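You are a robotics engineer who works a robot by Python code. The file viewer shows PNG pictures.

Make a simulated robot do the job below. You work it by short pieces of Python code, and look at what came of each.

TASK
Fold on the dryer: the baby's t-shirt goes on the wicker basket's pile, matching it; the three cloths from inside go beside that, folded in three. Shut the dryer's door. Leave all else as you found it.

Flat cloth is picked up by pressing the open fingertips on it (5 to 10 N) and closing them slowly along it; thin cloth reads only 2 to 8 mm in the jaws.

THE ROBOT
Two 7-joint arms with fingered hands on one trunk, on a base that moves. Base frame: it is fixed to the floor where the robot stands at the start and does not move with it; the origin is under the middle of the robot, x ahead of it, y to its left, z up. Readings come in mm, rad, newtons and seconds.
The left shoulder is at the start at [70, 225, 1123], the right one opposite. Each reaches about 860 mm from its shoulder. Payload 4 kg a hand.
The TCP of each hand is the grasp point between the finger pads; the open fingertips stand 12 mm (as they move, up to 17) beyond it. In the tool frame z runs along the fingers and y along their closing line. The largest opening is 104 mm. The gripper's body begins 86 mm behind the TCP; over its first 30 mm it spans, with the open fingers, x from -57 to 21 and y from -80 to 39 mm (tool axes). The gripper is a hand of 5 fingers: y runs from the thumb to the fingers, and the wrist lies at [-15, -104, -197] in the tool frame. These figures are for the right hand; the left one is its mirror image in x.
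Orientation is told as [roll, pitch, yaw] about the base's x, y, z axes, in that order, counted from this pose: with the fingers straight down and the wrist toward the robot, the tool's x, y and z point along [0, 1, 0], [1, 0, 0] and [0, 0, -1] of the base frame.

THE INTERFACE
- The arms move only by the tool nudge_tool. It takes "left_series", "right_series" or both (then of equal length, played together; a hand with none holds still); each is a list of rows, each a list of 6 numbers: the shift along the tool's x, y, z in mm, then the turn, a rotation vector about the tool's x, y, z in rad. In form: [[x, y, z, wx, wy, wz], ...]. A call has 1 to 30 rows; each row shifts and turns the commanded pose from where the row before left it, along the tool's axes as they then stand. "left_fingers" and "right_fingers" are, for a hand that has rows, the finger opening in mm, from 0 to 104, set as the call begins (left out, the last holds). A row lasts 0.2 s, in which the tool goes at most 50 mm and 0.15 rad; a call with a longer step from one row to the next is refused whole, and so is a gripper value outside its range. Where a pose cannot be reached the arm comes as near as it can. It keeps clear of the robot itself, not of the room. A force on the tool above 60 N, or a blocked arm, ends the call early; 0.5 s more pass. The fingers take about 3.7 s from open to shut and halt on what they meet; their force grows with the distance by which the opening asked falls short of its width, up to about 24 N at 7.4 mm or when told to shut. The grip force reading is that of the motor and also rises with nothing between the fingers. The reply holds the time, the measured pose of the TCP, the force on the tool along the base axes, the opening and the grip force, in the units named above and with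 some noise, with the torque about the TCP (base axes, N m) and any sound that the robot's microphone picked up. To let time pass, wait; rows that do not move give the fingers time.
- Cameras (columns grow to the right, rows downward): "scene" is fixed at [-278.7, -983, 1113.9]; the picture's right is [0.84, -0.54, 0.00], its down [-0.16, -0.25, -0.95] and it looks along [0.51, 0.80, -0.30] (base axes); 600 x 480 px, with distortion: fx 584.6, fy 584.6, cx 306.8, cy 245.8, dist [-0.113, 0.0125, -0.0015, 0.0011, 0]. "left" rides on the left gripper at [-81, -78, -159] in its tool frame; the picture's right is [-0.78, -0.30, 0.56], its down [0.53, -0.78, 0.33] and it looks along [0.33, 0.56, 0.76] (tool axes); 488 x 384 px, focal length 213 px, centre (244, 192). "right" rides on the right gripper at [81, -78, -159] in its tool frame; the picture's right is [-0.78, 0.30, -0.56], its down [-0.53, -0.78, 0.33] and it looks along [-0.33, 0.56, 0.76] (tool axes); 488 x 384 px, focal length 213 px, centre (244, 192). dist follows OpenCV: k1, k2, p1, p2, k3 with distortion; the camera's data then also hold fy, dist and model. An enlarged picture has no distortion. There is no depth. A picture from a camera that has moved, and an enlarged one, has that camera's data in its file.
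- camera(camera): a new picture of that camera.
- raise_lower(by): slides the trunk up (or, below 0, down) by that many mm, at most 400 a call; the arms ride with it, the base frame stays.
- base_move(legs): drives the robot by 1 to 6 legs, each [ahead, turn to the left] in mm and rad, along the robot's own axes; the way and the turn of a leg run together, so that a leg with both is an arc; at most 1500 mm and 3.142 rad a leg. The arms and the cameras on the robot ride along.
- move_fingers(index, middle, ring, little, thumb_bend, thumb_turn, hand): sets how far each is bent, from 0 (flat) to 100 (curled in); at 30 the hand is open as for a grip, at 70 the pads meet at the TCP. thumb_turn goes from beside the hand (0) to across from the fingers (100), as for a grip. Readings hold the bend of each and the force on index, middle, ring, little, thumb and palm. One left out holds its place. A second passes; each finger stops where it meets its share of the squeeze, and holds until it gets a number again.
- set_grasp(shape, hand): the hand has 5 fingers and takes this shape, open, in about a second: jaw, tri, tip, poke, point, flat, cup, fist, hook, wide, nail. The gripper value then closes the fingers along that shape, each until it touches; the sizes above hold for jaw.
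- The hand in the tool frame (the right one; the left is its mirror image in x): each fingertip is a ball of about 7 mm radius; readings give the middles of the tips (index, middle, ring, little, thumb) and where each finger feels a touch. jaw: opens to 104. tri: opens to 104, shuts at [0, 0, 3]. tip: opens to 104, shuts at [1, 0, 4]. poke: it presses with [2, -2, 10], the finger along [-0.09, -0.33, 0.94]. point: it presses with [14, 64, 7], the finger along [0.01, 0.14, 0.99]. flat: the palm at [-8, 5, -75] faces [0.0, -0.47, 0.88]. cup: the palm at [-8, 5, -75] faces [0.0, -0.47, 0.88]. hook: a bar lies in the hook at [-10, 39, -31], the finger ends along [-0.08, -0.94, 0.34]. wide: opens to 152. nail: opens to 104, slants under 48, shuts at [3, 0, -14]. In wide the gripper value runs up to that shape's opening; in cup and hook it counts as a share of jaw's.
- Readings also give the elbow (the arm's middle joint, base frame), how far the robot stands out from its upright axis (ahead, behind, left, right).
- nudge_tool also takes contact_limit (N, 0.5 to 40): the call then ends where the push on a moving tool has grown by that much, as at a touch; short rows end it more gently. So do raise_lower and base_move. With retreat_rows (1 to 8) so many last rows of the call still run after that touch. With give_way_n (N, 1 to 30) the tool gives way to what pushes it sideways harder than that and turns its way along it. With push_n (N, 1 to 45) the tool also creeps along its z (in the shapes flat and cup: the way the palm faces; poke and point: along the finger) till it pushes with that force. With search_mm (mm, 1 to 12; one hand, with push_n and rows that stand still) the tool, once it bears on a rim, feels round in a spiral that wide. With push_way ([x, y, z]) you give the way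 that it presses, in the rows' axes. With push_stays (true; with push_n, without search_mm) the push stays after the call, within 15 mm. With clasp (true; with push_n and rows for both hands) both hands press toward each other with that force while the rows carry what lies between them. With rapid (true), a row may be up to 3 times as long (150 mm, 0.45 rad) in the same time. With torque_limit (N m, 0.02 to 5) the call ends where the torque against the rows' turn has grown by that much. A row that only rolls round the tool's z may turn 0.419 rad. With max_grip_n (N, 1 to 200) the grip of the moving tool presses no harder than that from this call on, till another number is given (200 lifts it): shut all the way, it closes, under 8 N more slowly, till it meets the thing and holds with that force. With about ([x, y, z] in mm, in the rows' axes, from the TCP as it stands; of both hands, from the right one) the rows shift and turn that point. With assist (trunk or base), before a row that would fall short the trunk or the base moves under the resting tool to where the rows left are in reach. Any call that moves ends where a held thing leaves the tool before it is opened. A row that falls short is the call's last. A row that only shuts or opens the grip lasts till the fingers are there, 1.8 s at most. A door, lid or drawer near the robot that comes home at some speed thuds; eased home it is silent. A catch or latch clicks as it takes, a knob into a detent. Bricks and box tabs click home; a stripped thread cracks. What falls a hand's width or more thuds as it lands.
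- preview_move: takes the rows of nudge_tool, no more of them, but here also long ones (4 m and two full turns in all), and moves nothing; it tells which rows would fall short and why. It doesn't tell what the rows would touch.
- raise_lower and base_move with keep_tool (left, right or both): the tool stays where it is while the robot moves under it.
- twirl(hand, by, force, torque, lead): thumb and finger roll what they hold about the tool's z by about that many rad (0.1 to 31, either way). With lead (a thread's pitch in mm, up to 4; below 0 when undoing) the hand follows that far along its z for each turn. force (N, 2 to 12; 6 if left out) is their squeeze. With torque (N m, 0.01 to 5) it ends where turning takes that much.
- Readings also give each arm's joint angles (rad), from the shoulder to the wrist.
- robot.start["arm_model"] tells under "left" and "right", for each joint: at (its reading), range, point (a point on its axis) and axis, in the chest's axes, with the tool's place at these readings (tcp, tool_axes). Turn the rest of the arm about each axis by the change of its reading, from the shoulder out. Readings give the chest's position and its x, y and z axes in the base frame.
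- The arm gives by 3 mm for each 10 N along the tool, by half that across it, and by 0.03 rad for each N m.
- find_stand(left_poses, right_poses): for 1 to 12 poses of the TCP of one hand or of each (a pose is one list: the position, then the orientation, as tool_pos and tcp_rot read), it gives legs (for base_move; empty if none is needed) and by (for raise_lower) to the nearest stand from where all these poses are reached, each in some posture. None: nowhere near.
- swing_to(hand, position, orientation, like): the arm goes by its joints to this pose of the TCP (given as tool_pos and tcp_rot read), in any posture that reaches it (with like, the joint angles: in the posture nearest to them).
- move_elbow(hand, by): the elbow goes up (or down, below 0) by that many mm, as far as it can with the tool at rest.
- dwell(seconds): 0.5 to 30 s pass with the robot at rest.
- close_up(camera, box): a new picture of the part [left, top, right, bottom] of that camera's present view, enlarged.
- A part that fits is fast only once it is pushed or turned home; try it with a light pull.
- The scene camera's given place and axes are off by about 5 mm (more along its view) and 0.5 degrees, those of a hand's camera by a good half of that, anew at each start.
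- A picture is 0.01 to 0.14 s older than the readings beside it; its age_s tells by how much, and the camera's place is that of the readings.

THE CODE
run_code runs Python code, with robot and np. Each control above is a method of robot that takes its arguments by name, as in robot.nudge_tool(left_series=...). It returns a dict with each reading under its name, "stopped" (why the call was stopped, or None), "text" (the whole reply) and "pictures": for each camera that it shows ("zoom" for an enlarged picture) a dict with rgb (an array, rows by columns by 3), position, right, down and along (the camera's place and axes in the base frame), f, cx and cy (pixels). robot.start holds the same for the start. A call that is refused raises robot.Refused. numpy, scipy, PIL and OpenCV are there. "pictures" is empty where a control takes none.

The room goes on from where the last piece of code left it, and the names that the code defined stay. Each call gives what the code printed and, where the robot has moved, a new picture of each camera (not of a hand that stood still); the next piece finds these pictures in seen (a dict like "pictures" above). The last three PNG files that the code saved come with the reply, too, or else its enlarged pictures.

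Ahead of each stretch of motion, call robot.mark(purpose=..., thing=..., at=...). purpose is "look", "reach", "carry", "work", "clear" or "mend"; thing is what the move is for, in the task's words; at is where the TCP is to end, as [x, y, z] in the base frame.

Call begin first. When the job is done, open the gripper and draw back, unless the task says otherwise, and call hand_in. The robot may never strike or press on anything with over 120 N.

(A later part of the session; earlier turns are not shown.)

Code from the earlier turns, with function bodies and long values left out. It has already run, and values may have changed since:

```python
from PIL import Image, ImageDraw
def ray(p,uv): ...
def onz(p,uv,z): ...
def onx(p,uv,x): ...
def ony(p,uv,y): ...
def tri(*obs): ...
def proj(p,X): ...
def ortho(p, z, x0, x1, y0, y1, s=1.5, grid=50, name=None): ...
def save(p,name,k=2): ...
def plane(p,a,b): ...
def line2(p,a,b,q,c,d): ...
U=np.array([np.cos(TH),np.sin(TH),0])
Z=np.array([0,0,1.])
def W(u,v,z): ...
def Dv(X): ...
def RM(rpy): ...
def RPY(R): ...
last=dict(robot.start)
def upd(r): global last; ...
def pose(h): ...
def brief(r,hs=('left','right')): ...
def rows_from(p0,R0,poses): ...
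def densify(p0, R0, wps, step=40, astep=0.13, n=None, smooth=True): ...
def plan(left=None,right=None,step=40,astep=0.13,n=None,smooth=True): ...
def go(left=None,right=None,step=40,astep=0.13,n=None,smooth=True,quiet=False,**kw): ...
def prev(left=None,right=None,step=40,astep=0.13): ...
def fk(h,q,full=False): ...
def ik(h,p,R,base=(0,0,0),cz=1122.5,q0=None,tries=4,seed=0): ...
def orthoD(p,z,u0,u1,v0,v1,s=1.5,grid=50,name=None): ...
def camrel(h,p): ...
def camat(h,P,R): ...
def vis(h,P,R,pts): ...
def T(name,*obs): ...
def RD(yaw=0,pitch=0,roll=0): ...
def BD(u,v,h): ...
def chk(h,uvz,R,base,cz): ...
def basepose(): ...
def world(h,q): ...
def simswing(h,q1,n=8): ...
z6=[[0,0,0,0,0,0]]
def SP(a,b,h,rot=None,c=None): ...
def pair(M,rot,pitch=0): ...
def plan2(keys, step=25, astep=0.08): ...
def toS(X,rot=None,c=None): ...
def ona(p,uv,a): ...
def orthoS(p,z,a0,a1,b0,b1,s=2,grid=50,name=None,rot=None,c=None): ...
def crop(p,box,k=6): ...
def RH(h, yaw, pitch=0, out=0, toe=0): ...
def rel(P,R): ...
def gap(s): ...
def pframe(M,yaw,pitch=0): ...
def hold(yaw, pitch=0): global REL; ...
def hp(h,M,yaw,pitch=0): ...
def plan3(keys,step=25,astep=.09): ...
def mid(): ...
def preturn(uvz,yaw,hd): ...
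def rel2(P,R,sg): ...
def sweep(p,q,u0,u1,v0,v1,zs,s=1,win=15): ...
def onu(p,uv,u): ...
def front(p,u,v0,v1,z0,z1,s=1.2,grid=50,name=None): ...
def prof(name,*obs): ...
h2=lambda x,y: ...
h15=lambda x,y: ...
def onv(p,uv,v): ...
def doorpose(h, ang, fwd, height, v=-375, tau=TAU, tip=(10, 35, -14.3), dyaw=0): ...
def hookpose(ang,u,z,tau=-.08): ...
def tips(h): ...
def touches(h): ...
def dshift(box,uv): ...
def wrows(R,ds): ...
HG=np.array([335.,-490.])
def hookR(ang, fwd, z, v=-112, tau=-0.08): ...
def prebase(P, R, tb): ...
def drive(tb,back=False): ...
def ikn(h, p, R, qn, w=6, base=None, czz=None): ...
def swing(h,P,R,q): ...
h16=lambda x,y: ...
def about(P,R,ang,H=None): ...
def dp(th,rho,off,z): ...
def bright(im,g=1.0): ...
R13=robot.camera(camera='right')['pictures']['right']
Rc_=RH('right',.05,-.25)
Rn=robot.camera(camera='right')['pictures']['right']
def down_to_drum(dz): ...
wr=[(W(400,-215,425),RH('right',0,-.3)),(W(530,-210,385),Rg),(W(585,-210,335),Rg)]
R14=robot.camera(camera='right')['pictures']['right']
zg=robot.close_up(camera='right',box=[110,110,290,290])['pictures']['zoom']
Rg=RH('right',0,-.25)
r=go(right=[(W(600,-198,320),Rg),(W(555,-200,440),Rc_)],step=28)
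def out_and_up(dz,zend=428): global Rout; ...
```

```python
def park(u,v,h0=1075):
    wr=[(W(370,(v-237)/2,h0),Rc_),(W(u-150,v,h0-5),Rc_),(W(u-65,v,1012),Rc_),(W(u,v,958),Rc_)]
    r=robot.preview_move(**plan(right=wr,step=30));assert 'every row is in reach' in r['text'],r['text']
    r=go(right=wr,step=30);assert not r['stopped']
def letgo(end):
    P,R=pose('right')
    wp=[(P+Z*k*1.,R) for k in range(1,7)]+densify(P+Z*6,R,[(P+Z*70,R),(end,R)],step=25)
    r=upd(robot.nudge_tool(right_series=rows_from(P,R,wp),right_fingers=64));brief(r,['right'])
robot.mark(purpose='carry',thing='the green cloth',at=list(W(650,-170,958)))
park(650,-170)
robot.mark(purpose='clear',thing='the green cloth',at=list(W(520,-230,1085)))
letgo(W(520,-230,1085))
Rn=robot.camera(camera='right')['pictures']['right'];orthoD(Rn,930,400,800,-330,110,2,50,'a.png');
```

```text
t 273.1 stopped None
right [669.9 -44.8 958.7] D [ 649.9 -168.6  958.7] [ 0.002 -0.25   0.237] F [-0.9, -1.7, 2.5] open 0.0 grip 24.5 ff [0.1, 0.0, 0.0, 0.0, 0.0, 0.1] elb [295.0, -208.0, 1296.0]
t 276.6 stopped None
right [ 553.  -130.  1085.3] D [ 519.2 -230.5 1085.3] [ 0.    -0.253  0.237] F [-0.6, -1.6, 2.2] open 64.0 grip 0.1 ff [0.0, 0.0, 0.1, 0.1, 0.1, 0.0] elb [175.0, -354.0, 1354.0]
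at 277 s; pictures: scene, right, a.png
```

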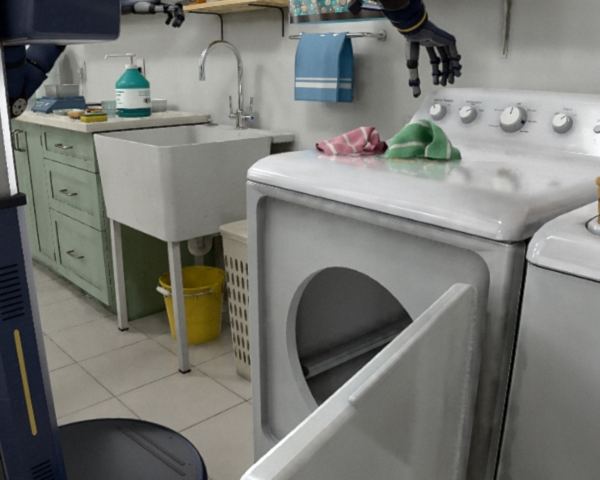

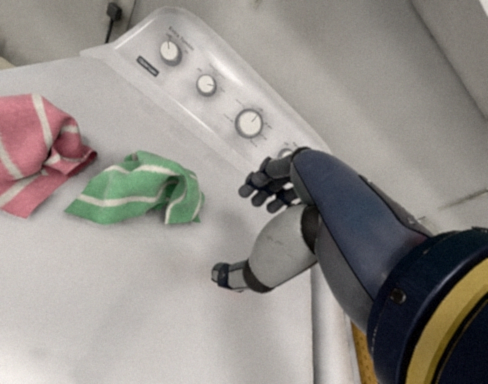

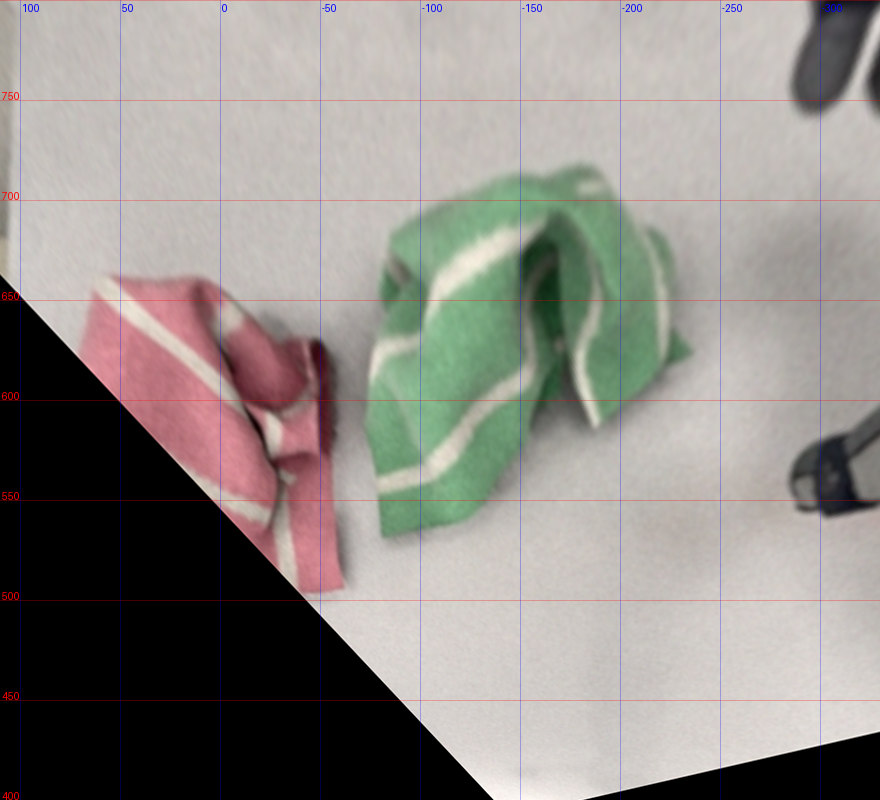

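```python
robot.mark(purpose='reach',thing='the purple cloth',at=list(W(755,-205,262)))
down_to_drum(-610)
Rg=RH('right',0,-.4)
wr=[(W(400,-215,425),RH('right',0,-.3)),(W(530,-218,390),Rg),(W(600,-220,350),Rg)]
r=go(right=wr,step=32);print(Dv(r['right_elbow']));assert not r['stopped']
r=upd(robot.base_move(legs=[[115,0]]));brief(r,['right']);print(basepose(),Dv(r['right_elbow']))
R15=robot.camera(camera='right')['pictures']['right'];zg=robot.close_up(camera='right',box=[110,130,290,290])['pictures']['zoom'];save(bright(zg['rgb'],.8),'a.png',2)
Image.fromarray(np.hstack([bright(orthoD(p,z,640,900,-320,-100,2.6,20),.8) for p,z in ((R14,280),(R15,280))])).save('c.png')
```

```text
t 287.1 stopped None
right [ 294.7 -184.   410.5] D [ 255.4 -235.6  410.5] [-0.002 -0.25   0.239] F [-0.6, -2.7, 3.2] open 70.0 grip 0.0 ff [0.0, 0.1, 0.1, 0.1, 0.0, 0.0] elb [-68.0, -401.0, 718.0]
[-141.365 -381.367  718.   ] [1.59, 2.098, -2.278, 2.391, 0.094, -0.461, 1.182] [-135.2, 119.5, 733.8]
t 290.0 stopped None
right [ 629.5 -103.7  348.7] D [ 599.2 -218.9  348.7] [ 0.007 -0.398  0.188] F [1.2, -1.8, 1.0] open 70.0 grip 0.1 ff [0.0, 0.0, 0.0, 0.0, 0.1, 0.0] elb [249.0, -281.0, 675.0]
[ 192.418 -322.393  675.   ]
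t 294.7 stopped stopped in leg 1: the robot was blocked (the scanner: something stands in an arm's way); the commanded pose is now the measured one
right [715.5 -76.3 349.2] D [ 688.8 -208.   349.2] [ 0.005 -0.4    0.19 ] F [0.0, -1.7, 0.1] open 70.0 grip 0.0 ff [0.0, 0.0, 0.0, 0.0, 0.0, 0.0] elb [335.0, -255.0, 675.0]
[-21.34  152.934   0.101] [ 281.752 -312.835  675.   ]
at 295 s; pictures: scene, right, left, a.png, c.png
```

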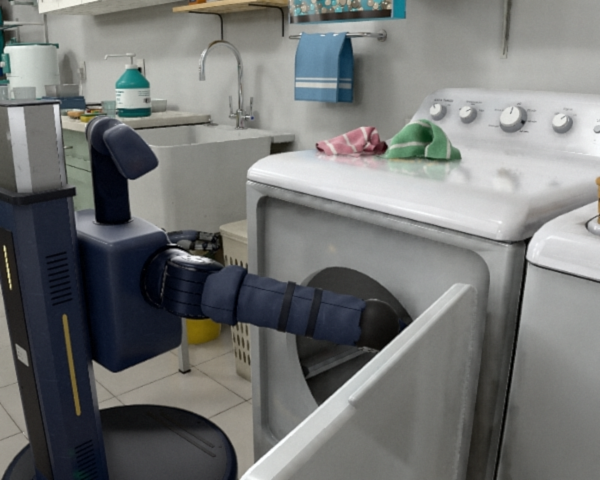

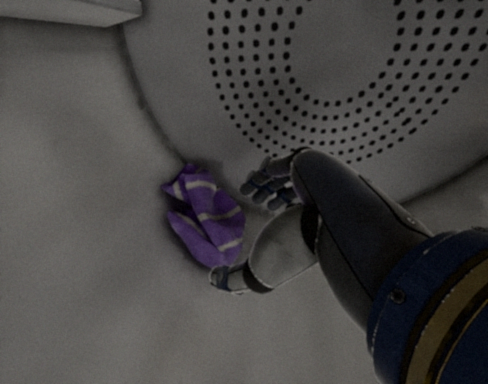

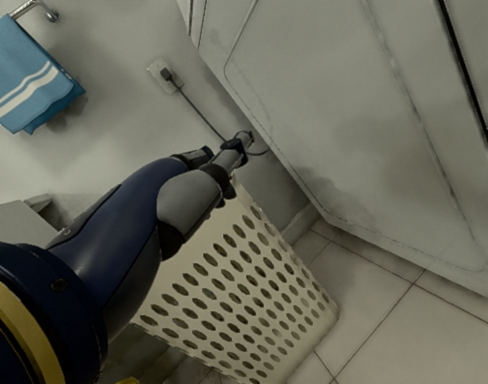

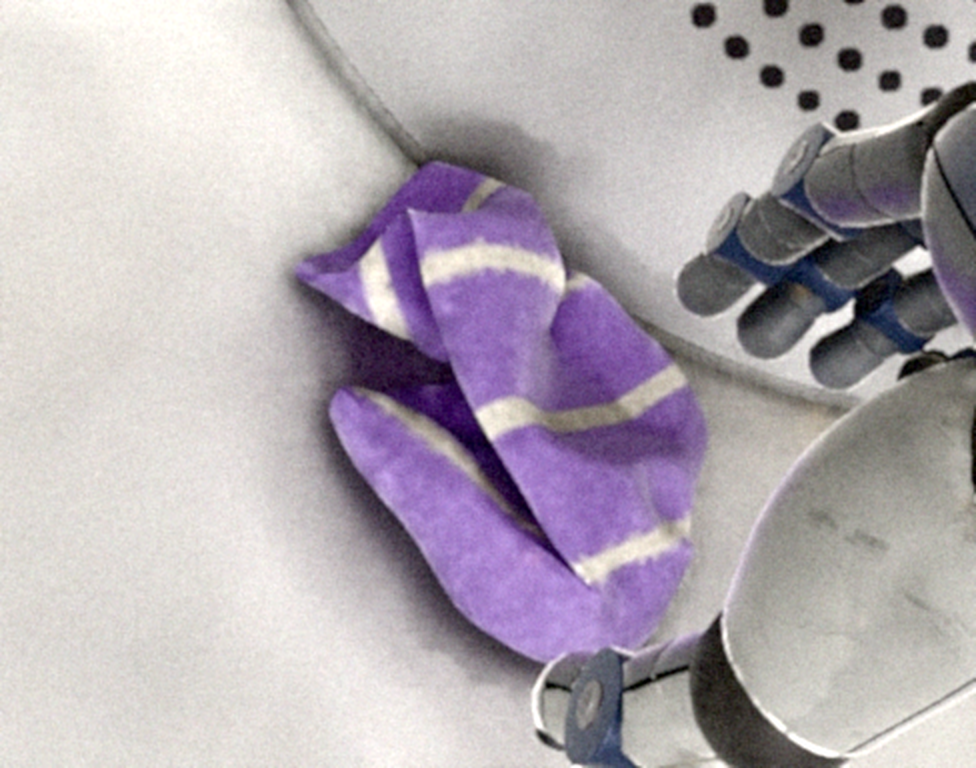

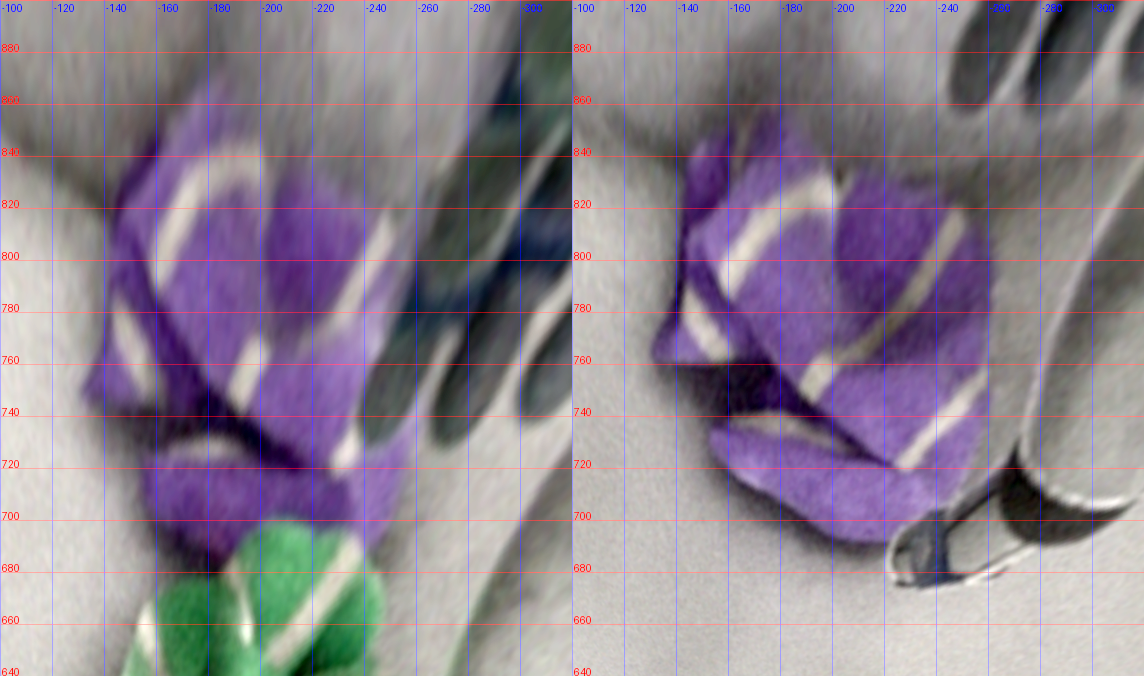

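```python
r=upd(robot.raise_lower(by=-45));print(Dv(r['right_elbow']),r['stopped'])
Rg=RH('right',-.3,-.6);Pg=W(786,-176,274)
wr=[(Pg+Rg@[0,0,-55]+Z*2,Rg),(Pg+Rg@[0,0,-28],Rg)]
r=robot.preview_move(**plan(right=wr+[(Pg,Rg)]));print(r['text'][:200]);assert 'every row is in reach' in r['text']
r=go(right=wr,step=14,astep=.07,right_fingers=46);print(Dv(r['right_elbow']),tips('right'))
zg=robot.close_up(camera='right',box=[150,150,310,300])['pictures']['zoom'];save(bright(zg['rgb'],.8),'a.png',2)
```

```text
[ 281.752 -312.835  630.   ] None
every row is in reach
right fingertips at the last pose, as now bent (base frame): [[842.0, -25.0, 294.0], [840.0, -42.0, 294.0], [837.0, -58.0, 298.0], [828.0, -71.0, 307.0], [771.0, -23.0, 247.0]]
t 298.0 stopped None
right [789.4 -25.1 296.7] D [ 771.  -171.4  296.7] [ 0.002 -0.595 -0.11 ] F [-0.8, 0.2, 0.0] open 45.0 grip 0.1 ff [0.1, 0.0, 0.0, 0.0, 0.0, 0.0] elb [376.0, -155.0, 579.0]
[ 340.629 -222.201  579.   ] [[ 798.8 -173.4  309.9]
 [ 794.  -189.5  310.8]
 [ 787.4 -205.9  313.5]
 [ 778.1 -218.5  325. ]
 [ 748.3 -164.   277. ]]
at 298 s; pictures: scene, right, left, a.png
```

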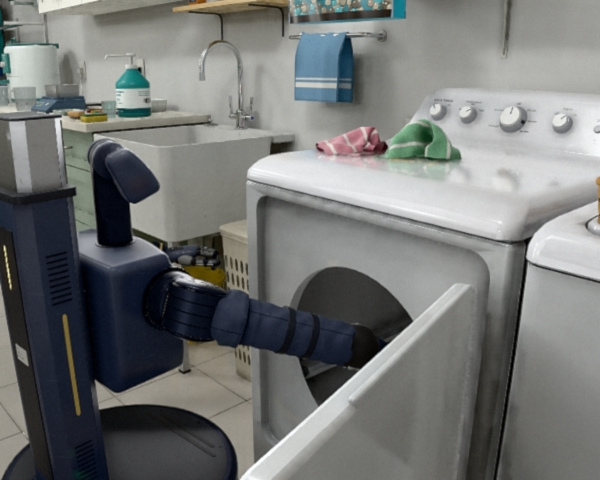

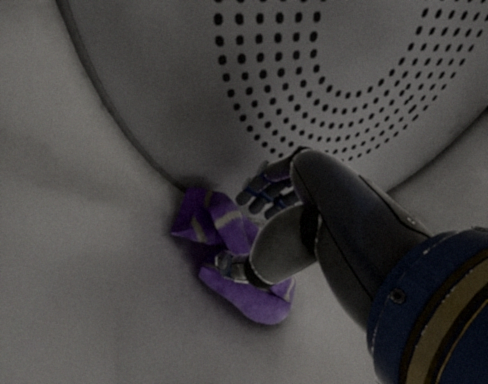

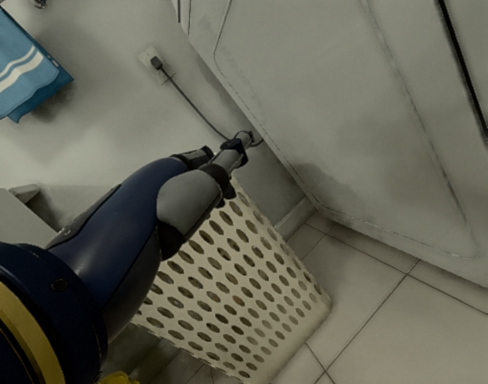

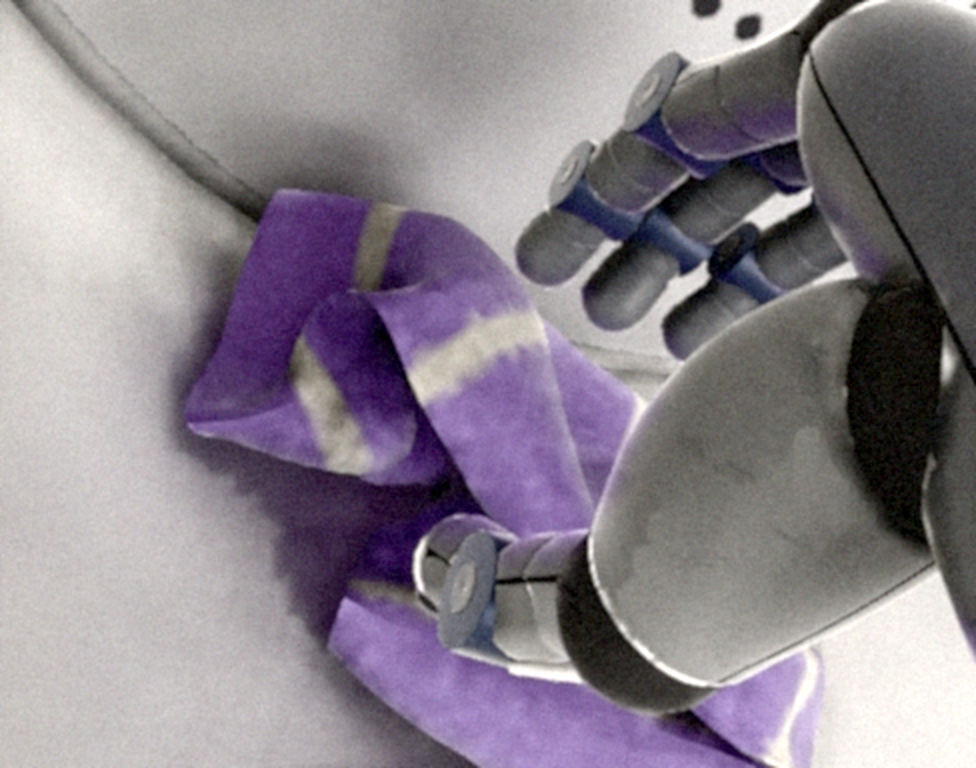

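```python
r=go(right=[(Pg+Rg@[3,0,2],Rg)],step=10);assert not r['stopped']
r=upd(robot.nudge_tool(right_series=z6*3,right_fingers=0));brief(r,['right'])
robot.mark(purpose='carry',thing='the purple cloth',at=list(W(600,-380,958)))
r=go(right=[(W(770,-180,330),Rg),(W(725,-195,400),RH('right',-.15,-.5))],step=22);print(Dv(r['right_elbow']))
```

```text
t 299.0 stopped None
right [806.7 -24.3 271.8] D [ 788.1 -173.9  271.8] [-0.003 -0.6   -0.115] F [-1.0, -1.9, 2.2] open 45.1 grip 0.0 ff [0.1, 0.0, 0.0, 0.0, 0.0, 0.0] elb [376.0, -119.0, 555.0]
t 302.0 stopped None
right [806.7 -24.3 272.3] D [ 788.1 -173.9  272.3] [-0.004 -0.602 -0.115] F [-0.6, -2.2, 2.2] open 0.0 grip 23.6 ff [0.1, 0.0, 0.0, 0.1, 0.0, 0.0] elb [376.0, -119.0, 555.0]
t 304.1 stopped None
right [747.5 -56.3 399.3] D [ 724.  -194.3  399.3] [ 0.002 -0.504  0.04 ] F [-0.7, -1.6, 1.7] open 0.0 grip 23.8 ff [0.0, 0.0, 0.1, 0.1, 0.0, 0.0] elb [342.1, -252.0, 659.0]
[ 289.286 -311.207  659.   ]
at 304 s; pictures: scene, right
```

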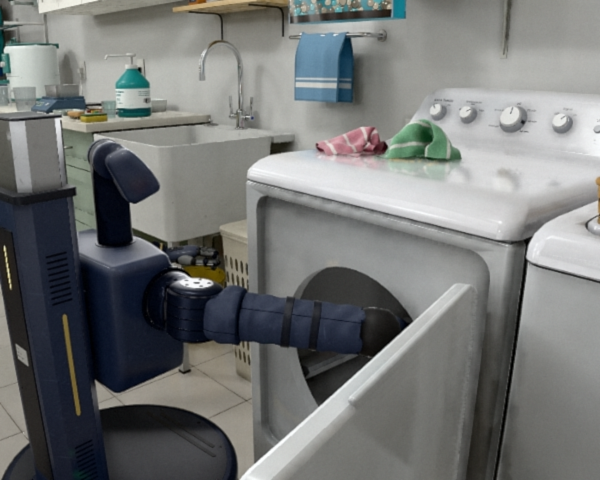

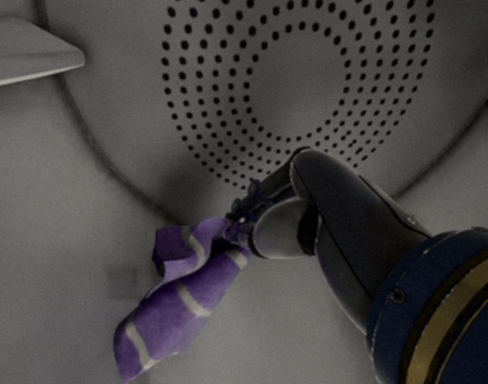

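```python
r=upd(robot.base_move(legs=[[-90,0]]));assert not r['stopped'],r['text'];print(basepose())
r=upd(robot.raise_lower(by=60));assert not r['stopped'],r['text']
r=go(right=[(W(540,-205,480),RH('right',0,-.35))],step=28,quiet=True);print(Dv(r['right_elbow']))
Rin=robot.camera(camera='right')['pictures']['right']
out_and_up(595,zend=440)
Image.fromarray(np.hstack([bright(Rin['rgb'],.7),bright(Rout['rgb'],.7)])).resize((1464,576)).save('a.png')
zc=robot.close_up(camera='scene',box=[230,90,440,290])['pictures']['zoom'];save(zc,'b.png',1.3)
```

```text
[-113.975  142.066    0.103]
[ 129.559 -369.529  751.   ]
t 312.4 stopped None
right [ 297.8 -185.3  440.1] D [ 258.2 -237.4  440.1] [ 0.002 -0.253  0.241] F [0.7, -2.3, 1.0] open 0.0 grip 23.9 ff [0.0, 0.1, 0.0, 0.1, 0.0, 0.0] elb [-76.0, -399.0, 732.0]
t 320.9 stopped None
right [ 298.2 -185.4 1034. ] D [ 258.5 -237.6 1034. ] [ 0.003 -0.25   0.241] F [1.4, -2.2, 0.7] open 0.0 grip 24.2 ff [0.0, 0.0, 0.1, 0.0, 0.1, 0.1] elb [-78.0, -398.0, 1323.0]
[-136.5, 118.8, 1342.5]
at 322 s; pictures: scene, right, left, a.png, b.png
```

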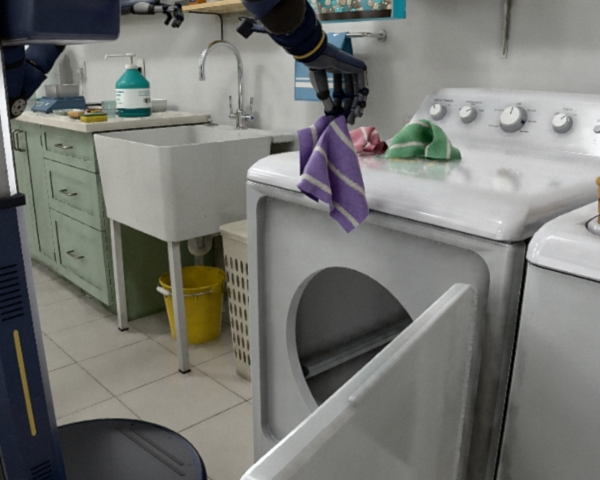

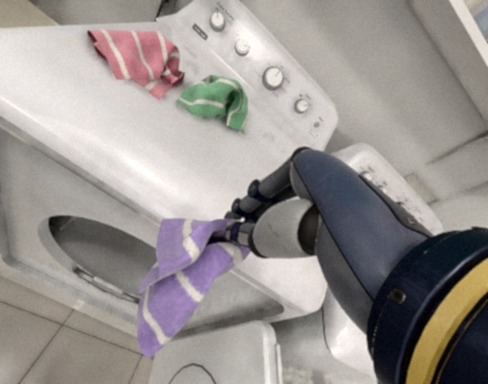

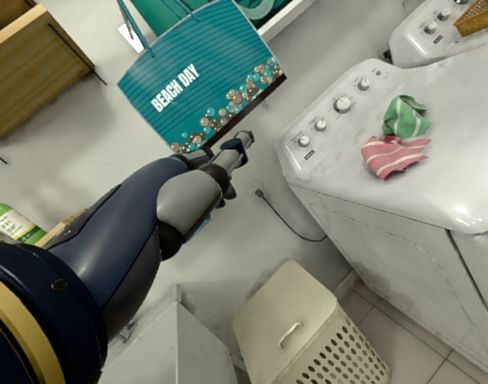

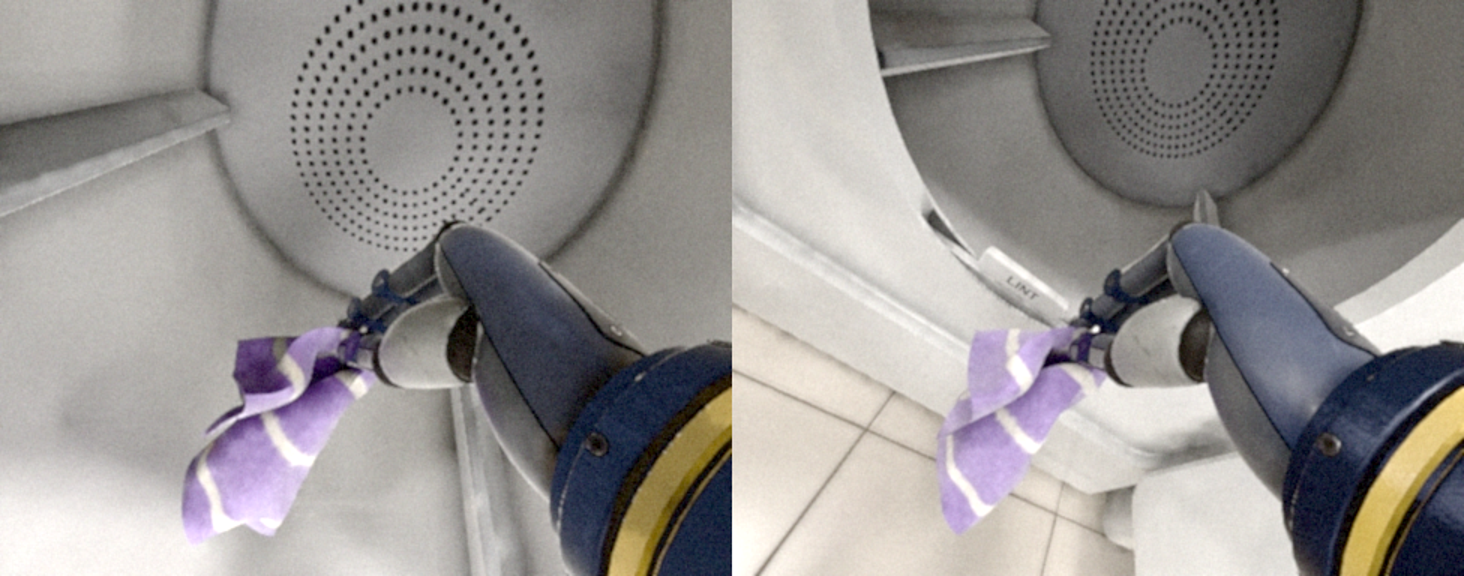

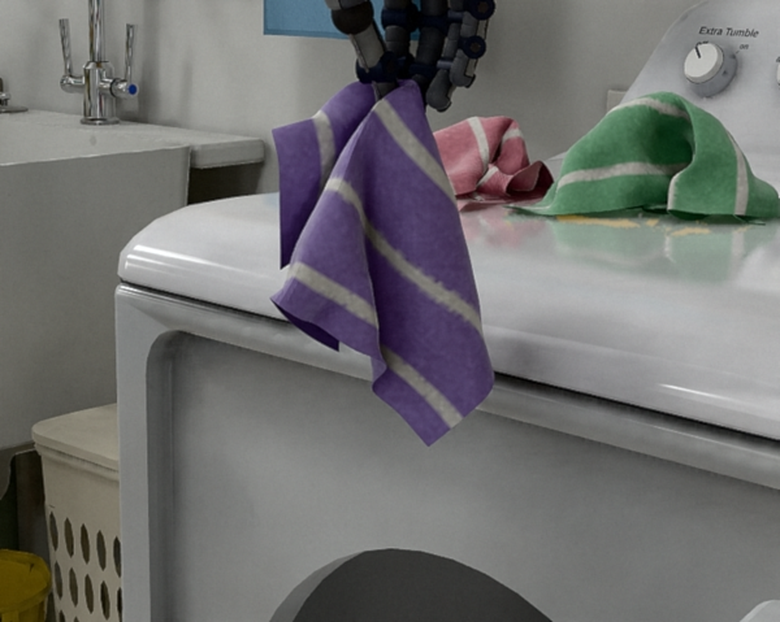

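```python
Rq=RH('right',-.1,-.4)
wr=[(W(340,-320,1070),RH('right',0,-.3)),(W(470,-345,1040),Rq),(W(560,-352,985),Rq),(W(630,-355,952),Rq)]
r=robot.preview_move(**plan(right=wr,step=26));print(r['text'][:150]);assert 'every row is in reach' in r['text']
robot.mark(purpose='carry',thing='the purple cloth',at=list(wr[-1][0]))
r=go(right=wr,step=26);print(r['right_joint angles'])
robot.mark(purpose='clear',thing='the purple cloth',at=list(W(470,-400,1070)))
letgo(W(470,-400,1070))
Rn=robot.camera(camera='right')['pictures']['right'];orthoD(Rn,928,360,760,-520,-100,2,50,'a.png');
zc=robot.close_up(camera='scene',box=[370,115,520,215])['pictures']['zoom'];save(zc,'b.png',1.3)
```

```text
every row is in reach
right fingertips at the last pose, as now bent (base frame): [[692.0, -225.0, 952.0], [691.0, -241.0, 950.0], [686.0, -261.0, 95
t 325.9 stopped None
right [ 684.6 -233.5  953.9] D [ 629.3 -356.7  953.9] [-0.005 -0.403  0.086] F [0.4, -2.8, 2.0] open 0.0 grip 24.1 ff [0.0, 0.0, 0.0, 0.1, 0.0, 0.0] elb [245.0, -272.0, 1251.0]
[1.117, 0.96, -1.696, 0.808, -0.384, -0.031, 2.129]
t 330.5 stopped None
right [ 536.3 -305.6 1071. ] D [ 470.1 -400.  1071. ] [-0.005 -0.407  0.084] F [-0.5, -2.8, 3.2] open 64.2 grip 0.1 ff [0.0, 0.1, 0.0, 0.0, 0.1, 0.0] elb [81.0, -395.0, 1320.0]
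at 330 s; pictures: scene, right, a.png, b.png
```

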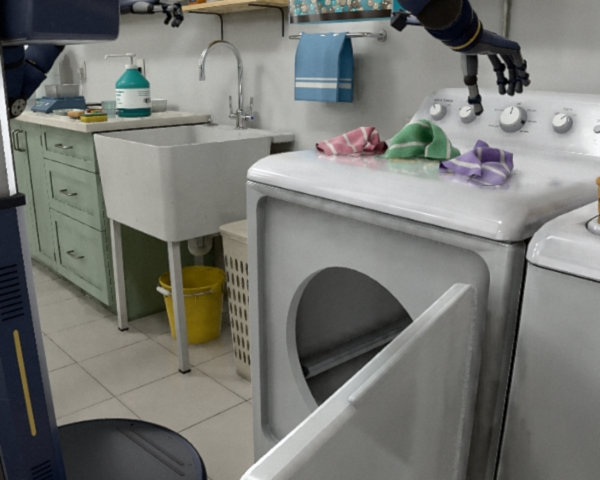

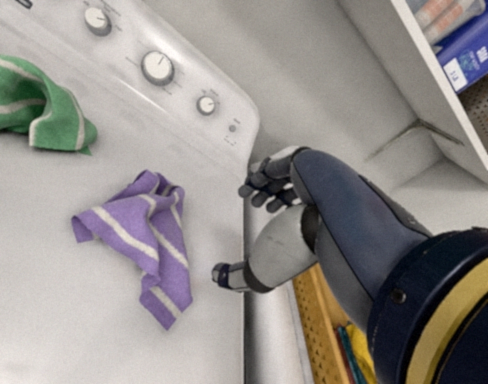

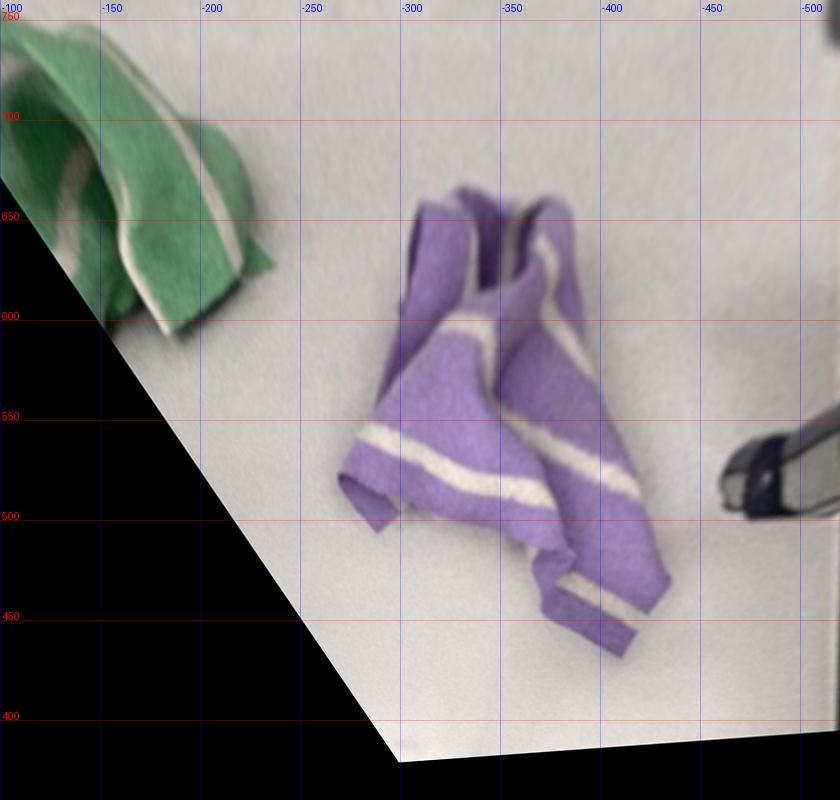

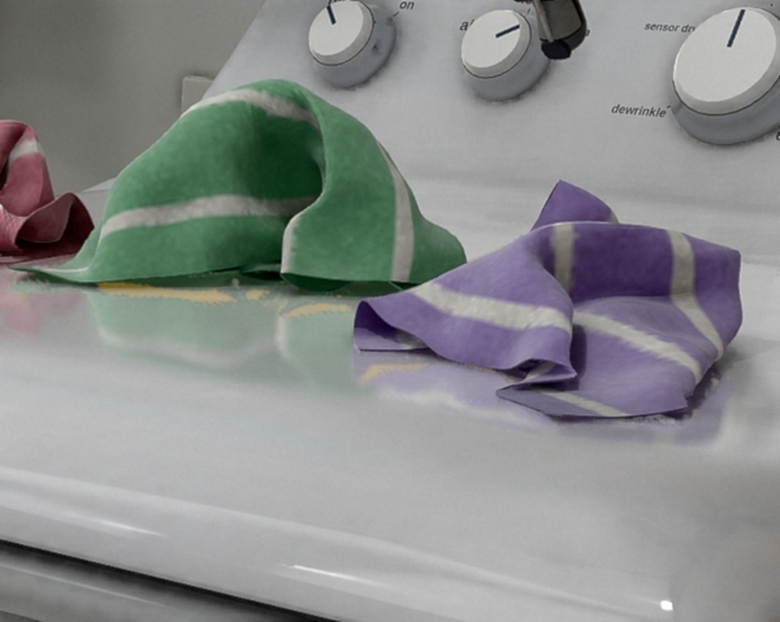

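```python
Rn_purple=Rn
robot.mark(purpose='reach',thing="the dryer's door",at=list(dp(1.78,350,-80,780)))
r=upd(robot.base_move(legs=[[-195,0]]));print(basepose(),r['stopped'],np.linalg.norm(basepose()[:2]-HG))
Sx=robot.camera(camera='scene')['pictures']['scene']
a_=Dv(onz(Sx,(250,466),808));b_=Dv(onz(Sx,(457,283),808));print('door top inner edge (scene)',a_,b_,np.arctan2(-(a_-b_)[0],(a_-b_)[1]))
w1=[(dp(1.78,300,-60,930),RH('right',-.7,-.15)),(dp(1.78,350,-95,865),RH('right',-.8,-.1)),(dp(1.78,350,-92,782),RH('right',-.8,-.1))]
w2=[(dp(th,350,-62,780),RH('right',yaw,-.1)) for th,yaw in((1.7,-.75),(1.4,-.6),(1.1,-.45),(.8,-.3),(.5,-.15),(.3,-.05),(.17,0))]
r=robot.preview_move(**plan(right=w1+w2,step=45));print(r['text'][:400])
```

```text
[-304.361  121.808    0.104] None 884.9241544433215
door top inner edge (scene) [-223.995 -600.64   808.   ] [ 252.572 -484.036  808.   ] 1.8107571899516306
right hand would fall short: row 15, 16, 17, 18, 19, 20, 21, 22, 23, 25 (row 15: joint 2, 3 at its end (1 is at the shoulder); short by 42.0 mm and 0.052 rad; another posture of the arm reaches the last pose; with assist the robot looks for a place from which the rows are in reach)
right fingertips at the last pose, as now bent (base frame): [[279.0, -99.0, 779.0], [282.0, -116.0, 779.0], [285.0,
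at 332 s; pictures: scene, right, left
```

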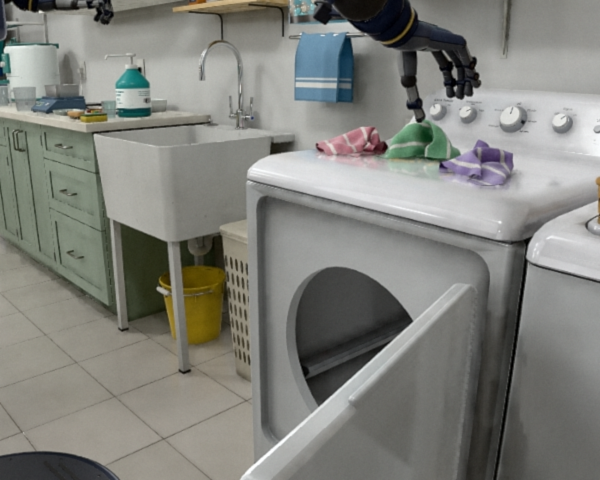

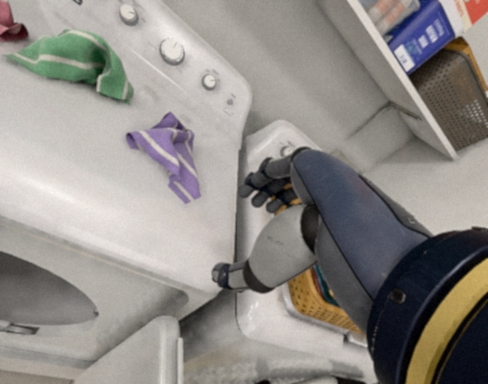

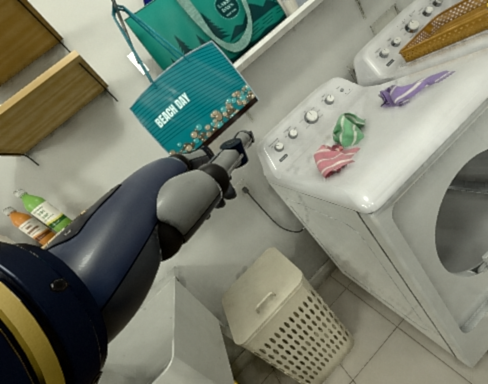

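```python
print(last['right_joint angles'],Dv(last['right_elbow']))
for rho,pit,yaws in ((300,0,(-.6,-.5,-.3,-.1,0,.1,.1,.1)),(280,.15,(-.6,-.5,-.3,-.1,0,.1,.1,.1)),(330,.2,(-.8,-.7,-.5,-.2,0,.1,.1,.1)),(300,0,(-.9,-.9,-.9,-.8,-.7,-.5,-.3,-.2))):
    w1=[(dp(1.78,rho-30,-60,930),RH('right',yaws[0],-.1)),(dp(1.78,rho,-95,865),RH('right',yaws[0],pit)),(dp(1.78,rho,-92,782),RH('right',yaws[0],pit))]
    w2=[(dp(th,rho,-62,780),RH('right',yaw,pit)) for th,yaw in zip((1.7,1.4,1.1,.8,.5,.3,.17),yaws[1:])]
    r=robot.preview_move(**plan(right=w1+w2,step=45));print(rho,pit,r['text'][:200].split('fingertips')[0])
```

```text
[2.066, 1.667, -2.426, 1.623, 0.702, -0.244, 0.88] [-184.865 -423.006 1320.   ]
300 0 every row is in reach
right 
280 0.15 right hand would fall short: row 8, 9, 20, 21, 22 (row 8: the arm can't take that pose from this posture; short by 38.0 mm and 0.122 rad; another posture of the arm reaches the last pose; with assist 
330 0.2 right hand would fall short: row 9 (row 9: the arm can't take that pose from this posture; short by 7.0 mm and 0.035 rad; another posture of the arm reaches the last pose; with assist the robot looks 
300 0 every row is in reach
right
at 332 s; pictures: scene
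```

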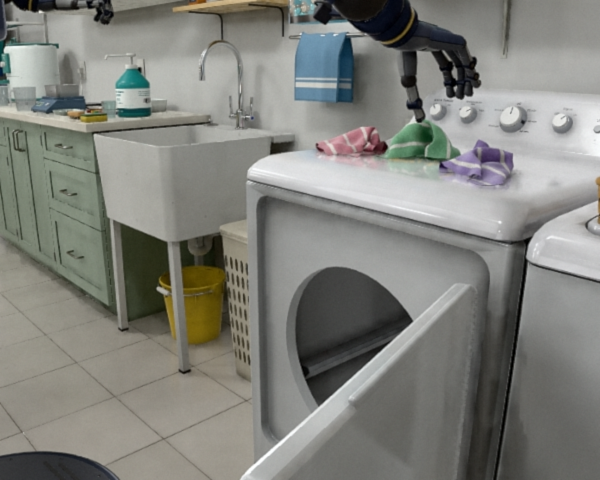

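```python
rho,pit,yaws=300,0,(-.6,-.5,-.3,-.1,0,.05,.05,.05)
w1=[(dp(1.78,rho-30,-60,930),RH('right',yaws[0],-.1)),(dp(1.78,rho,-95,865),RH('right',yaws[0],pit)),(dp(1.78,rho,-92,782),RH('right',yaws[0],pit))]
w2=[(dp(th,rho,-62,780),RH('right',yaw,pit)) for th,yaw in zip((1.7,1.4,1.1,.8,.5,.35,.2),yaws[1:])]
r=go(right=w1,step=35);print(r['right_joint angles']);assert not r['stopped']
r=robot.preview_move(**plan(right=w2,step=20));print(r['text'][:150]);assert 'every row is in reach' in r['text']
robot.mark(purpose='work',thing="the dryer's door",at=list(w2[-1][0]))
r=go(right=w2[:-1],step=20);print(r['right_joint angles'],Dv(r['right_elbow']))
```

```text
t 336.3 stopped None
right [ 180.  -619.4  787.1] D [  61.7 -642.1  787.1] [-0.002  0.002 -0.415] F [-0.9, -2.0, 0.7] open 64.2 grip 0.1 ff [0.0, 0.1, 0.0, 0.0, 0.1, 0.0] elb [-50.0, -369.0, 1160.0]
[0.407, 0.991, -2.246, 0.141, 1.042, 0.511, 1.848]
every row is in reach
right fingertips at the last pose, as now bent (base frame): [[285.0, -149.0, 776.0], [289.0, -166.0, 776.0], [294.0, -181.0, 78
t 342.3 stopped None
right [ 212.4 -192.9  780.3] D [ 172.8 -229.   780.3] [ 0.002 -0.002  0.237] F [1.0, -1.8, 2.0] open 65.2 grip 0.1 ff [0.0, 0.0, 0.0, 0.0, 0.0, 0.0] elb [32.0, -358.0, 1249.0]
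[1.072, 1.065, -2.204, 1.546, 2.861, 0.485, -0.977] [ -35.114 -357.708 1249.   ]
at 342 s; pictures: scene, right
```

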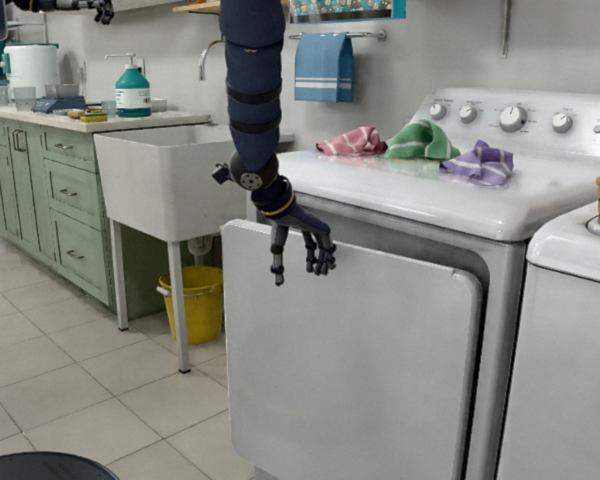

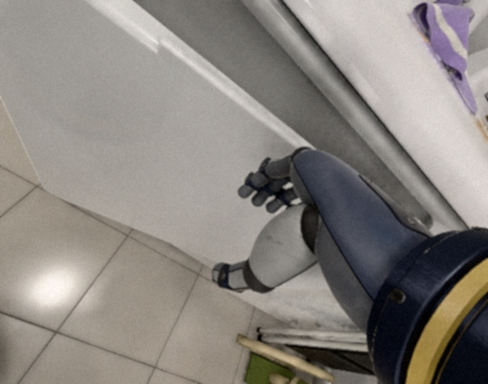

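```python
Rx=seen['right']
def doorang(X):
    d=Dv(X)[:2]-HG;return np.arctan2(-d[0],d[1])-np.arctan2(335-321.5,409),np.linalg.norm(d)
X=onz(Rx,(158,53),802);print(Dv(X),doorang(X))
```

```text
[256.992 -85.414 802.   ] (np.float64(0.1574762774203562), np.float64(412.0371968166564))
at 342 s; pictures: none, as the robot has not moved
```

```python
TB=(-10,-410,.12)
Pl,Rl=prebase(W(430,-215,1180),RH('left',0,-.1),TB);Pr,Rr=prebase(W(450,-480,1180),RH('right',0,-.1),TB)
print(Dv(Pl),Dv(Pr))
P,R=pose('right')
wr=[(P-U*15+Z*90,R),(W(150,-130,1030),RH('right',0,-.1)),(Pr,Rr)]
s=plan(left=[(Pl,Rl)],right=wr);r=robot.preview_move(**s);print(r['text'][:400],gap(s));print(last['left_joint angles'])
```

```text
[ 138.703  309.743 1180.   ] [ 154.461   44.457 1180.   ]
right hand would fall short: row 2, 3, 4, 5, 6, 7, 8, 9, 10, 11, 12, 13 (row 2: joint 3, 5 at its end (1 is at the shoulder); short by 21.0 mm and 0.017 rad; another posture of the arm reaches the last pose; with assist the robot looks for a place from which the rows are in reach)
left fingertips at the last pose, as now bent (base frame): [[111.0, 328.0, 1200.0], [112.0, 346.0, 1195.0], [103.0, 3 [521. 499. 472. 438. 395. 352. 308. 262. 215. 169. 122.  77.  33.]
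[0.063, 0.469, 0.29, 2.44, 1.045, -1.279, -0.173]
at 342 s; pictures: scene
```

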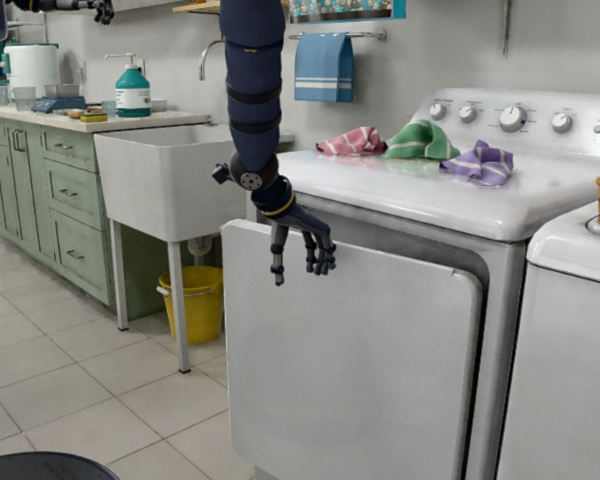

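```python
Pl,Rl=prebase(W(480,-200,1180),RH('left',0,-.1),TB);Pr,Rr=prebase(W(510,-500,1170),RH('right',0,-.1),TB)
def simswing2(h,q1,n=10):
    q0=np.array(last[h+'_joint angles']);m=1 if h=='right' else -1
    for t in np.linspace(0,1,n+1):
        P,R,pts=world(h,q0+(q1-q0)*t);H=Dv(P+np.array([[6*m,45,5],[-45*m,45,-12],[0,-45,3],[0,60,-70],[85*m,-85,-168]])@R.T)
        print('%.1f'%t,'tcp',Dv(P).round(),'max u',H[:,0].max().round(),'min z',H[:,2].min().round(),'elbow',Dv(pts[3]).round())
for qn in ([1.3,.7,-1.4,2,.7,-1.5,1.3],[1.5,.8,-1.7,2,.8,-1.3,1.3]):
    q1,e,el=ikn('right',Pr,Rr,qn);print(q1,e,el)
simswing2('right',q1)
```

```text
[ 1.354  0.798 -1.281  2.224  0.781 -1.681  1.399] 0.06219542789785335 [  49.931 -291.567 1295.845]
[ 1.627  0.825 -1.587  2.224  0.871 -1.533  1.535] 0.02048228386280626 [  49.324 -297.447 1355.903]
0.0 tcp [ 172. -231.  781.] max u 232.0 min z 776.0 elbow [ -37. -359. 1249.]
0.1 tcp [ 191. -125.  824.] max u 252.0 min z 820.0 elbow [ -26. -353. 1255.]
0.2 tcp [185. -40. 875.] max u 252.0 min z 864.0 elbow [ -15. -347. 1262.]
0.3 tcp [162.  19. 924.] max u 237.0 min z 904.0 elbow [  -4. -341. 1271.]
0.4 tcp [135.  52. 964.] max u 215.0 min z 938.0 elbow [   6. -335. 1280.]
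0.5 tcp [114.  64. 993.] max u 196.0 min z 965.0 elbow [  15. -329. 1291.]
0.6 tcp [ 107.   62. 1015.] max u 188.0 min z 988.0 elbow [  23. -323. 1302.]
0.7 tcp [ 117.   53. 1037.] max u 197.0 min z 1016.0 elbow [  31. -317. 1314.]
0.8 tcp [ 143.   41. 1067.] max u 220.0 min z 1048.0 elbow [  38. -310. 1328.]
0.9 tcp [ 178.   31. 1109.] max u 247.0 min z 1097.0 elbow [  43. -304. 1341.]
1.0 tcp [ 213.   23. 1170.] max u 265.0 min z 1163.0 elbow [  48. -298. 1356.]
at 342 s; pictures: none, as the robot has not moved
```

```python
robot.mark(purpose='clear',thing="the dryer's door",at=list(Pr))
P,R=pose('right');wr=[(P-U*40+Z*15,R)]
r=robot.preview_move(**plan(right=wr));print(r['text'][:120])
r=go(right=wr,step=22)
r=swing('right',Pr,Rr,q1)
```

```text
every row is in reach
right fingertips at the last pose, as now bent (base frame): [[210.0, -185.0, 791.0], [215.0, -202
t 343.3 stopped None
right [ 173.1 -199.8  794.7] D [ 132.9 -228.5  794.7] [ 0.002 -0.002  0.237] F [-0.2, -2.2, 0.9] open 64.8 grip 0.1 ff [0.1, 0.0, 0.0, 0.0, 0.0, 0.0] elb [12.0, -381.0, 1261.0]
t 346.7 stopped None
right [ 205.7   63.7 1170.6] D [ 214.    24.3 1170.6] [ 0.005 -0.101  0.169] F [0.3, -3.3, 2.1] open 64.8 grip 0.0 ff [0.1, 0.1, 0.0, 0.1, 0.0, 0.0] elb [104.0, -283.0, 1345.0]
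[1.578, 0.829, -1.531, 2.225, 0.857, -1.557, 1.515] elbow [  50. -297. 1345.] [570.0, 270.0, 450.0, 520.0]
at 347 s; pictures: scene, right
```

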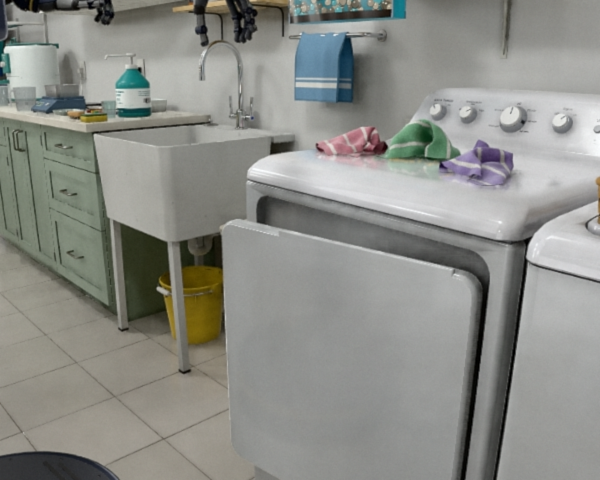

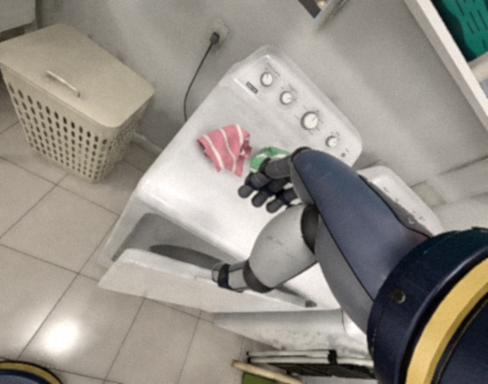

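```python
robot.mark(purpose='reach',thing='the purple cloth',at=list(W(450,-400,940)))
r=upd(robot.set_grasp(shape='tip',hand='left'));r=upd(robot.set_grasp(shape='tip',hand='right'))
r=go(left=[(Pl,Rl)],right=[pose('right')],left_fingers=44,right_fingers=44);print(r['left_joint angles'],r['stands out']);assert not r['stopped']
r=drive(TB)
```

```text
t 350.8 stopped None
left [ 126.1  353.3 1179.7] D [ 189.6  323.7 1179.7] [ 0.    -0.101  0.171] F [-0.2, 2.1, 2.5] open 44.4 grip 0.1 ff [0.0, 0.0, 0.0, 0.0, 0.0, 0.1] elb [-143.0, 453.0, 1111.0]
right [ 206.2   63.1 1169.5] D [ 214.3   23.7 1169.5] [ 0.005 -0.098  0.171] F [-1.8, -1.6, 1.1] open 45.1 grip 0.0 ff [0.0, 0.0, 0.0, 0.0, 0.0, 0.1] elb [103.0, -284.0, 1345.0]
[0.691, 0.319, -0.375, 2.199, 0.382, -1.965, 0.482] [560.0, 270.0, 390.0, 520.0]
[[0, -1.1692628681374244], [607.8385632047016, 0], [0, 1.1852628681374249]]
t 360.3 stopped None
left [ 510.3  -91.6 1180. ] D [ 484.4 -184.9 1180. ] [ 0.    -0.103  0.223] F [0.6, -0.6, 0.2] open 44.4 grip 0.1 ff [0.1, 0.1, 0.1, 0.0, 0.0, 0.0] elb [237.0, -5.0, 1111.0]
right [ 606.6 -377.8 1169.4] D [ 525.8 -484.  1169.4] [-0.002 -0.1    0.225] F [-0.6, -4.4, 1.1] open 45.1 grip 0.0 ff [0.0, 0.1, 0.0, 0.1, 0.1, 0.0] elb [522.0, -728.0, 1345.0]
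base [   1.194 -411.089    0.16 ]
at 360 s; pictures: scene, right, left
```

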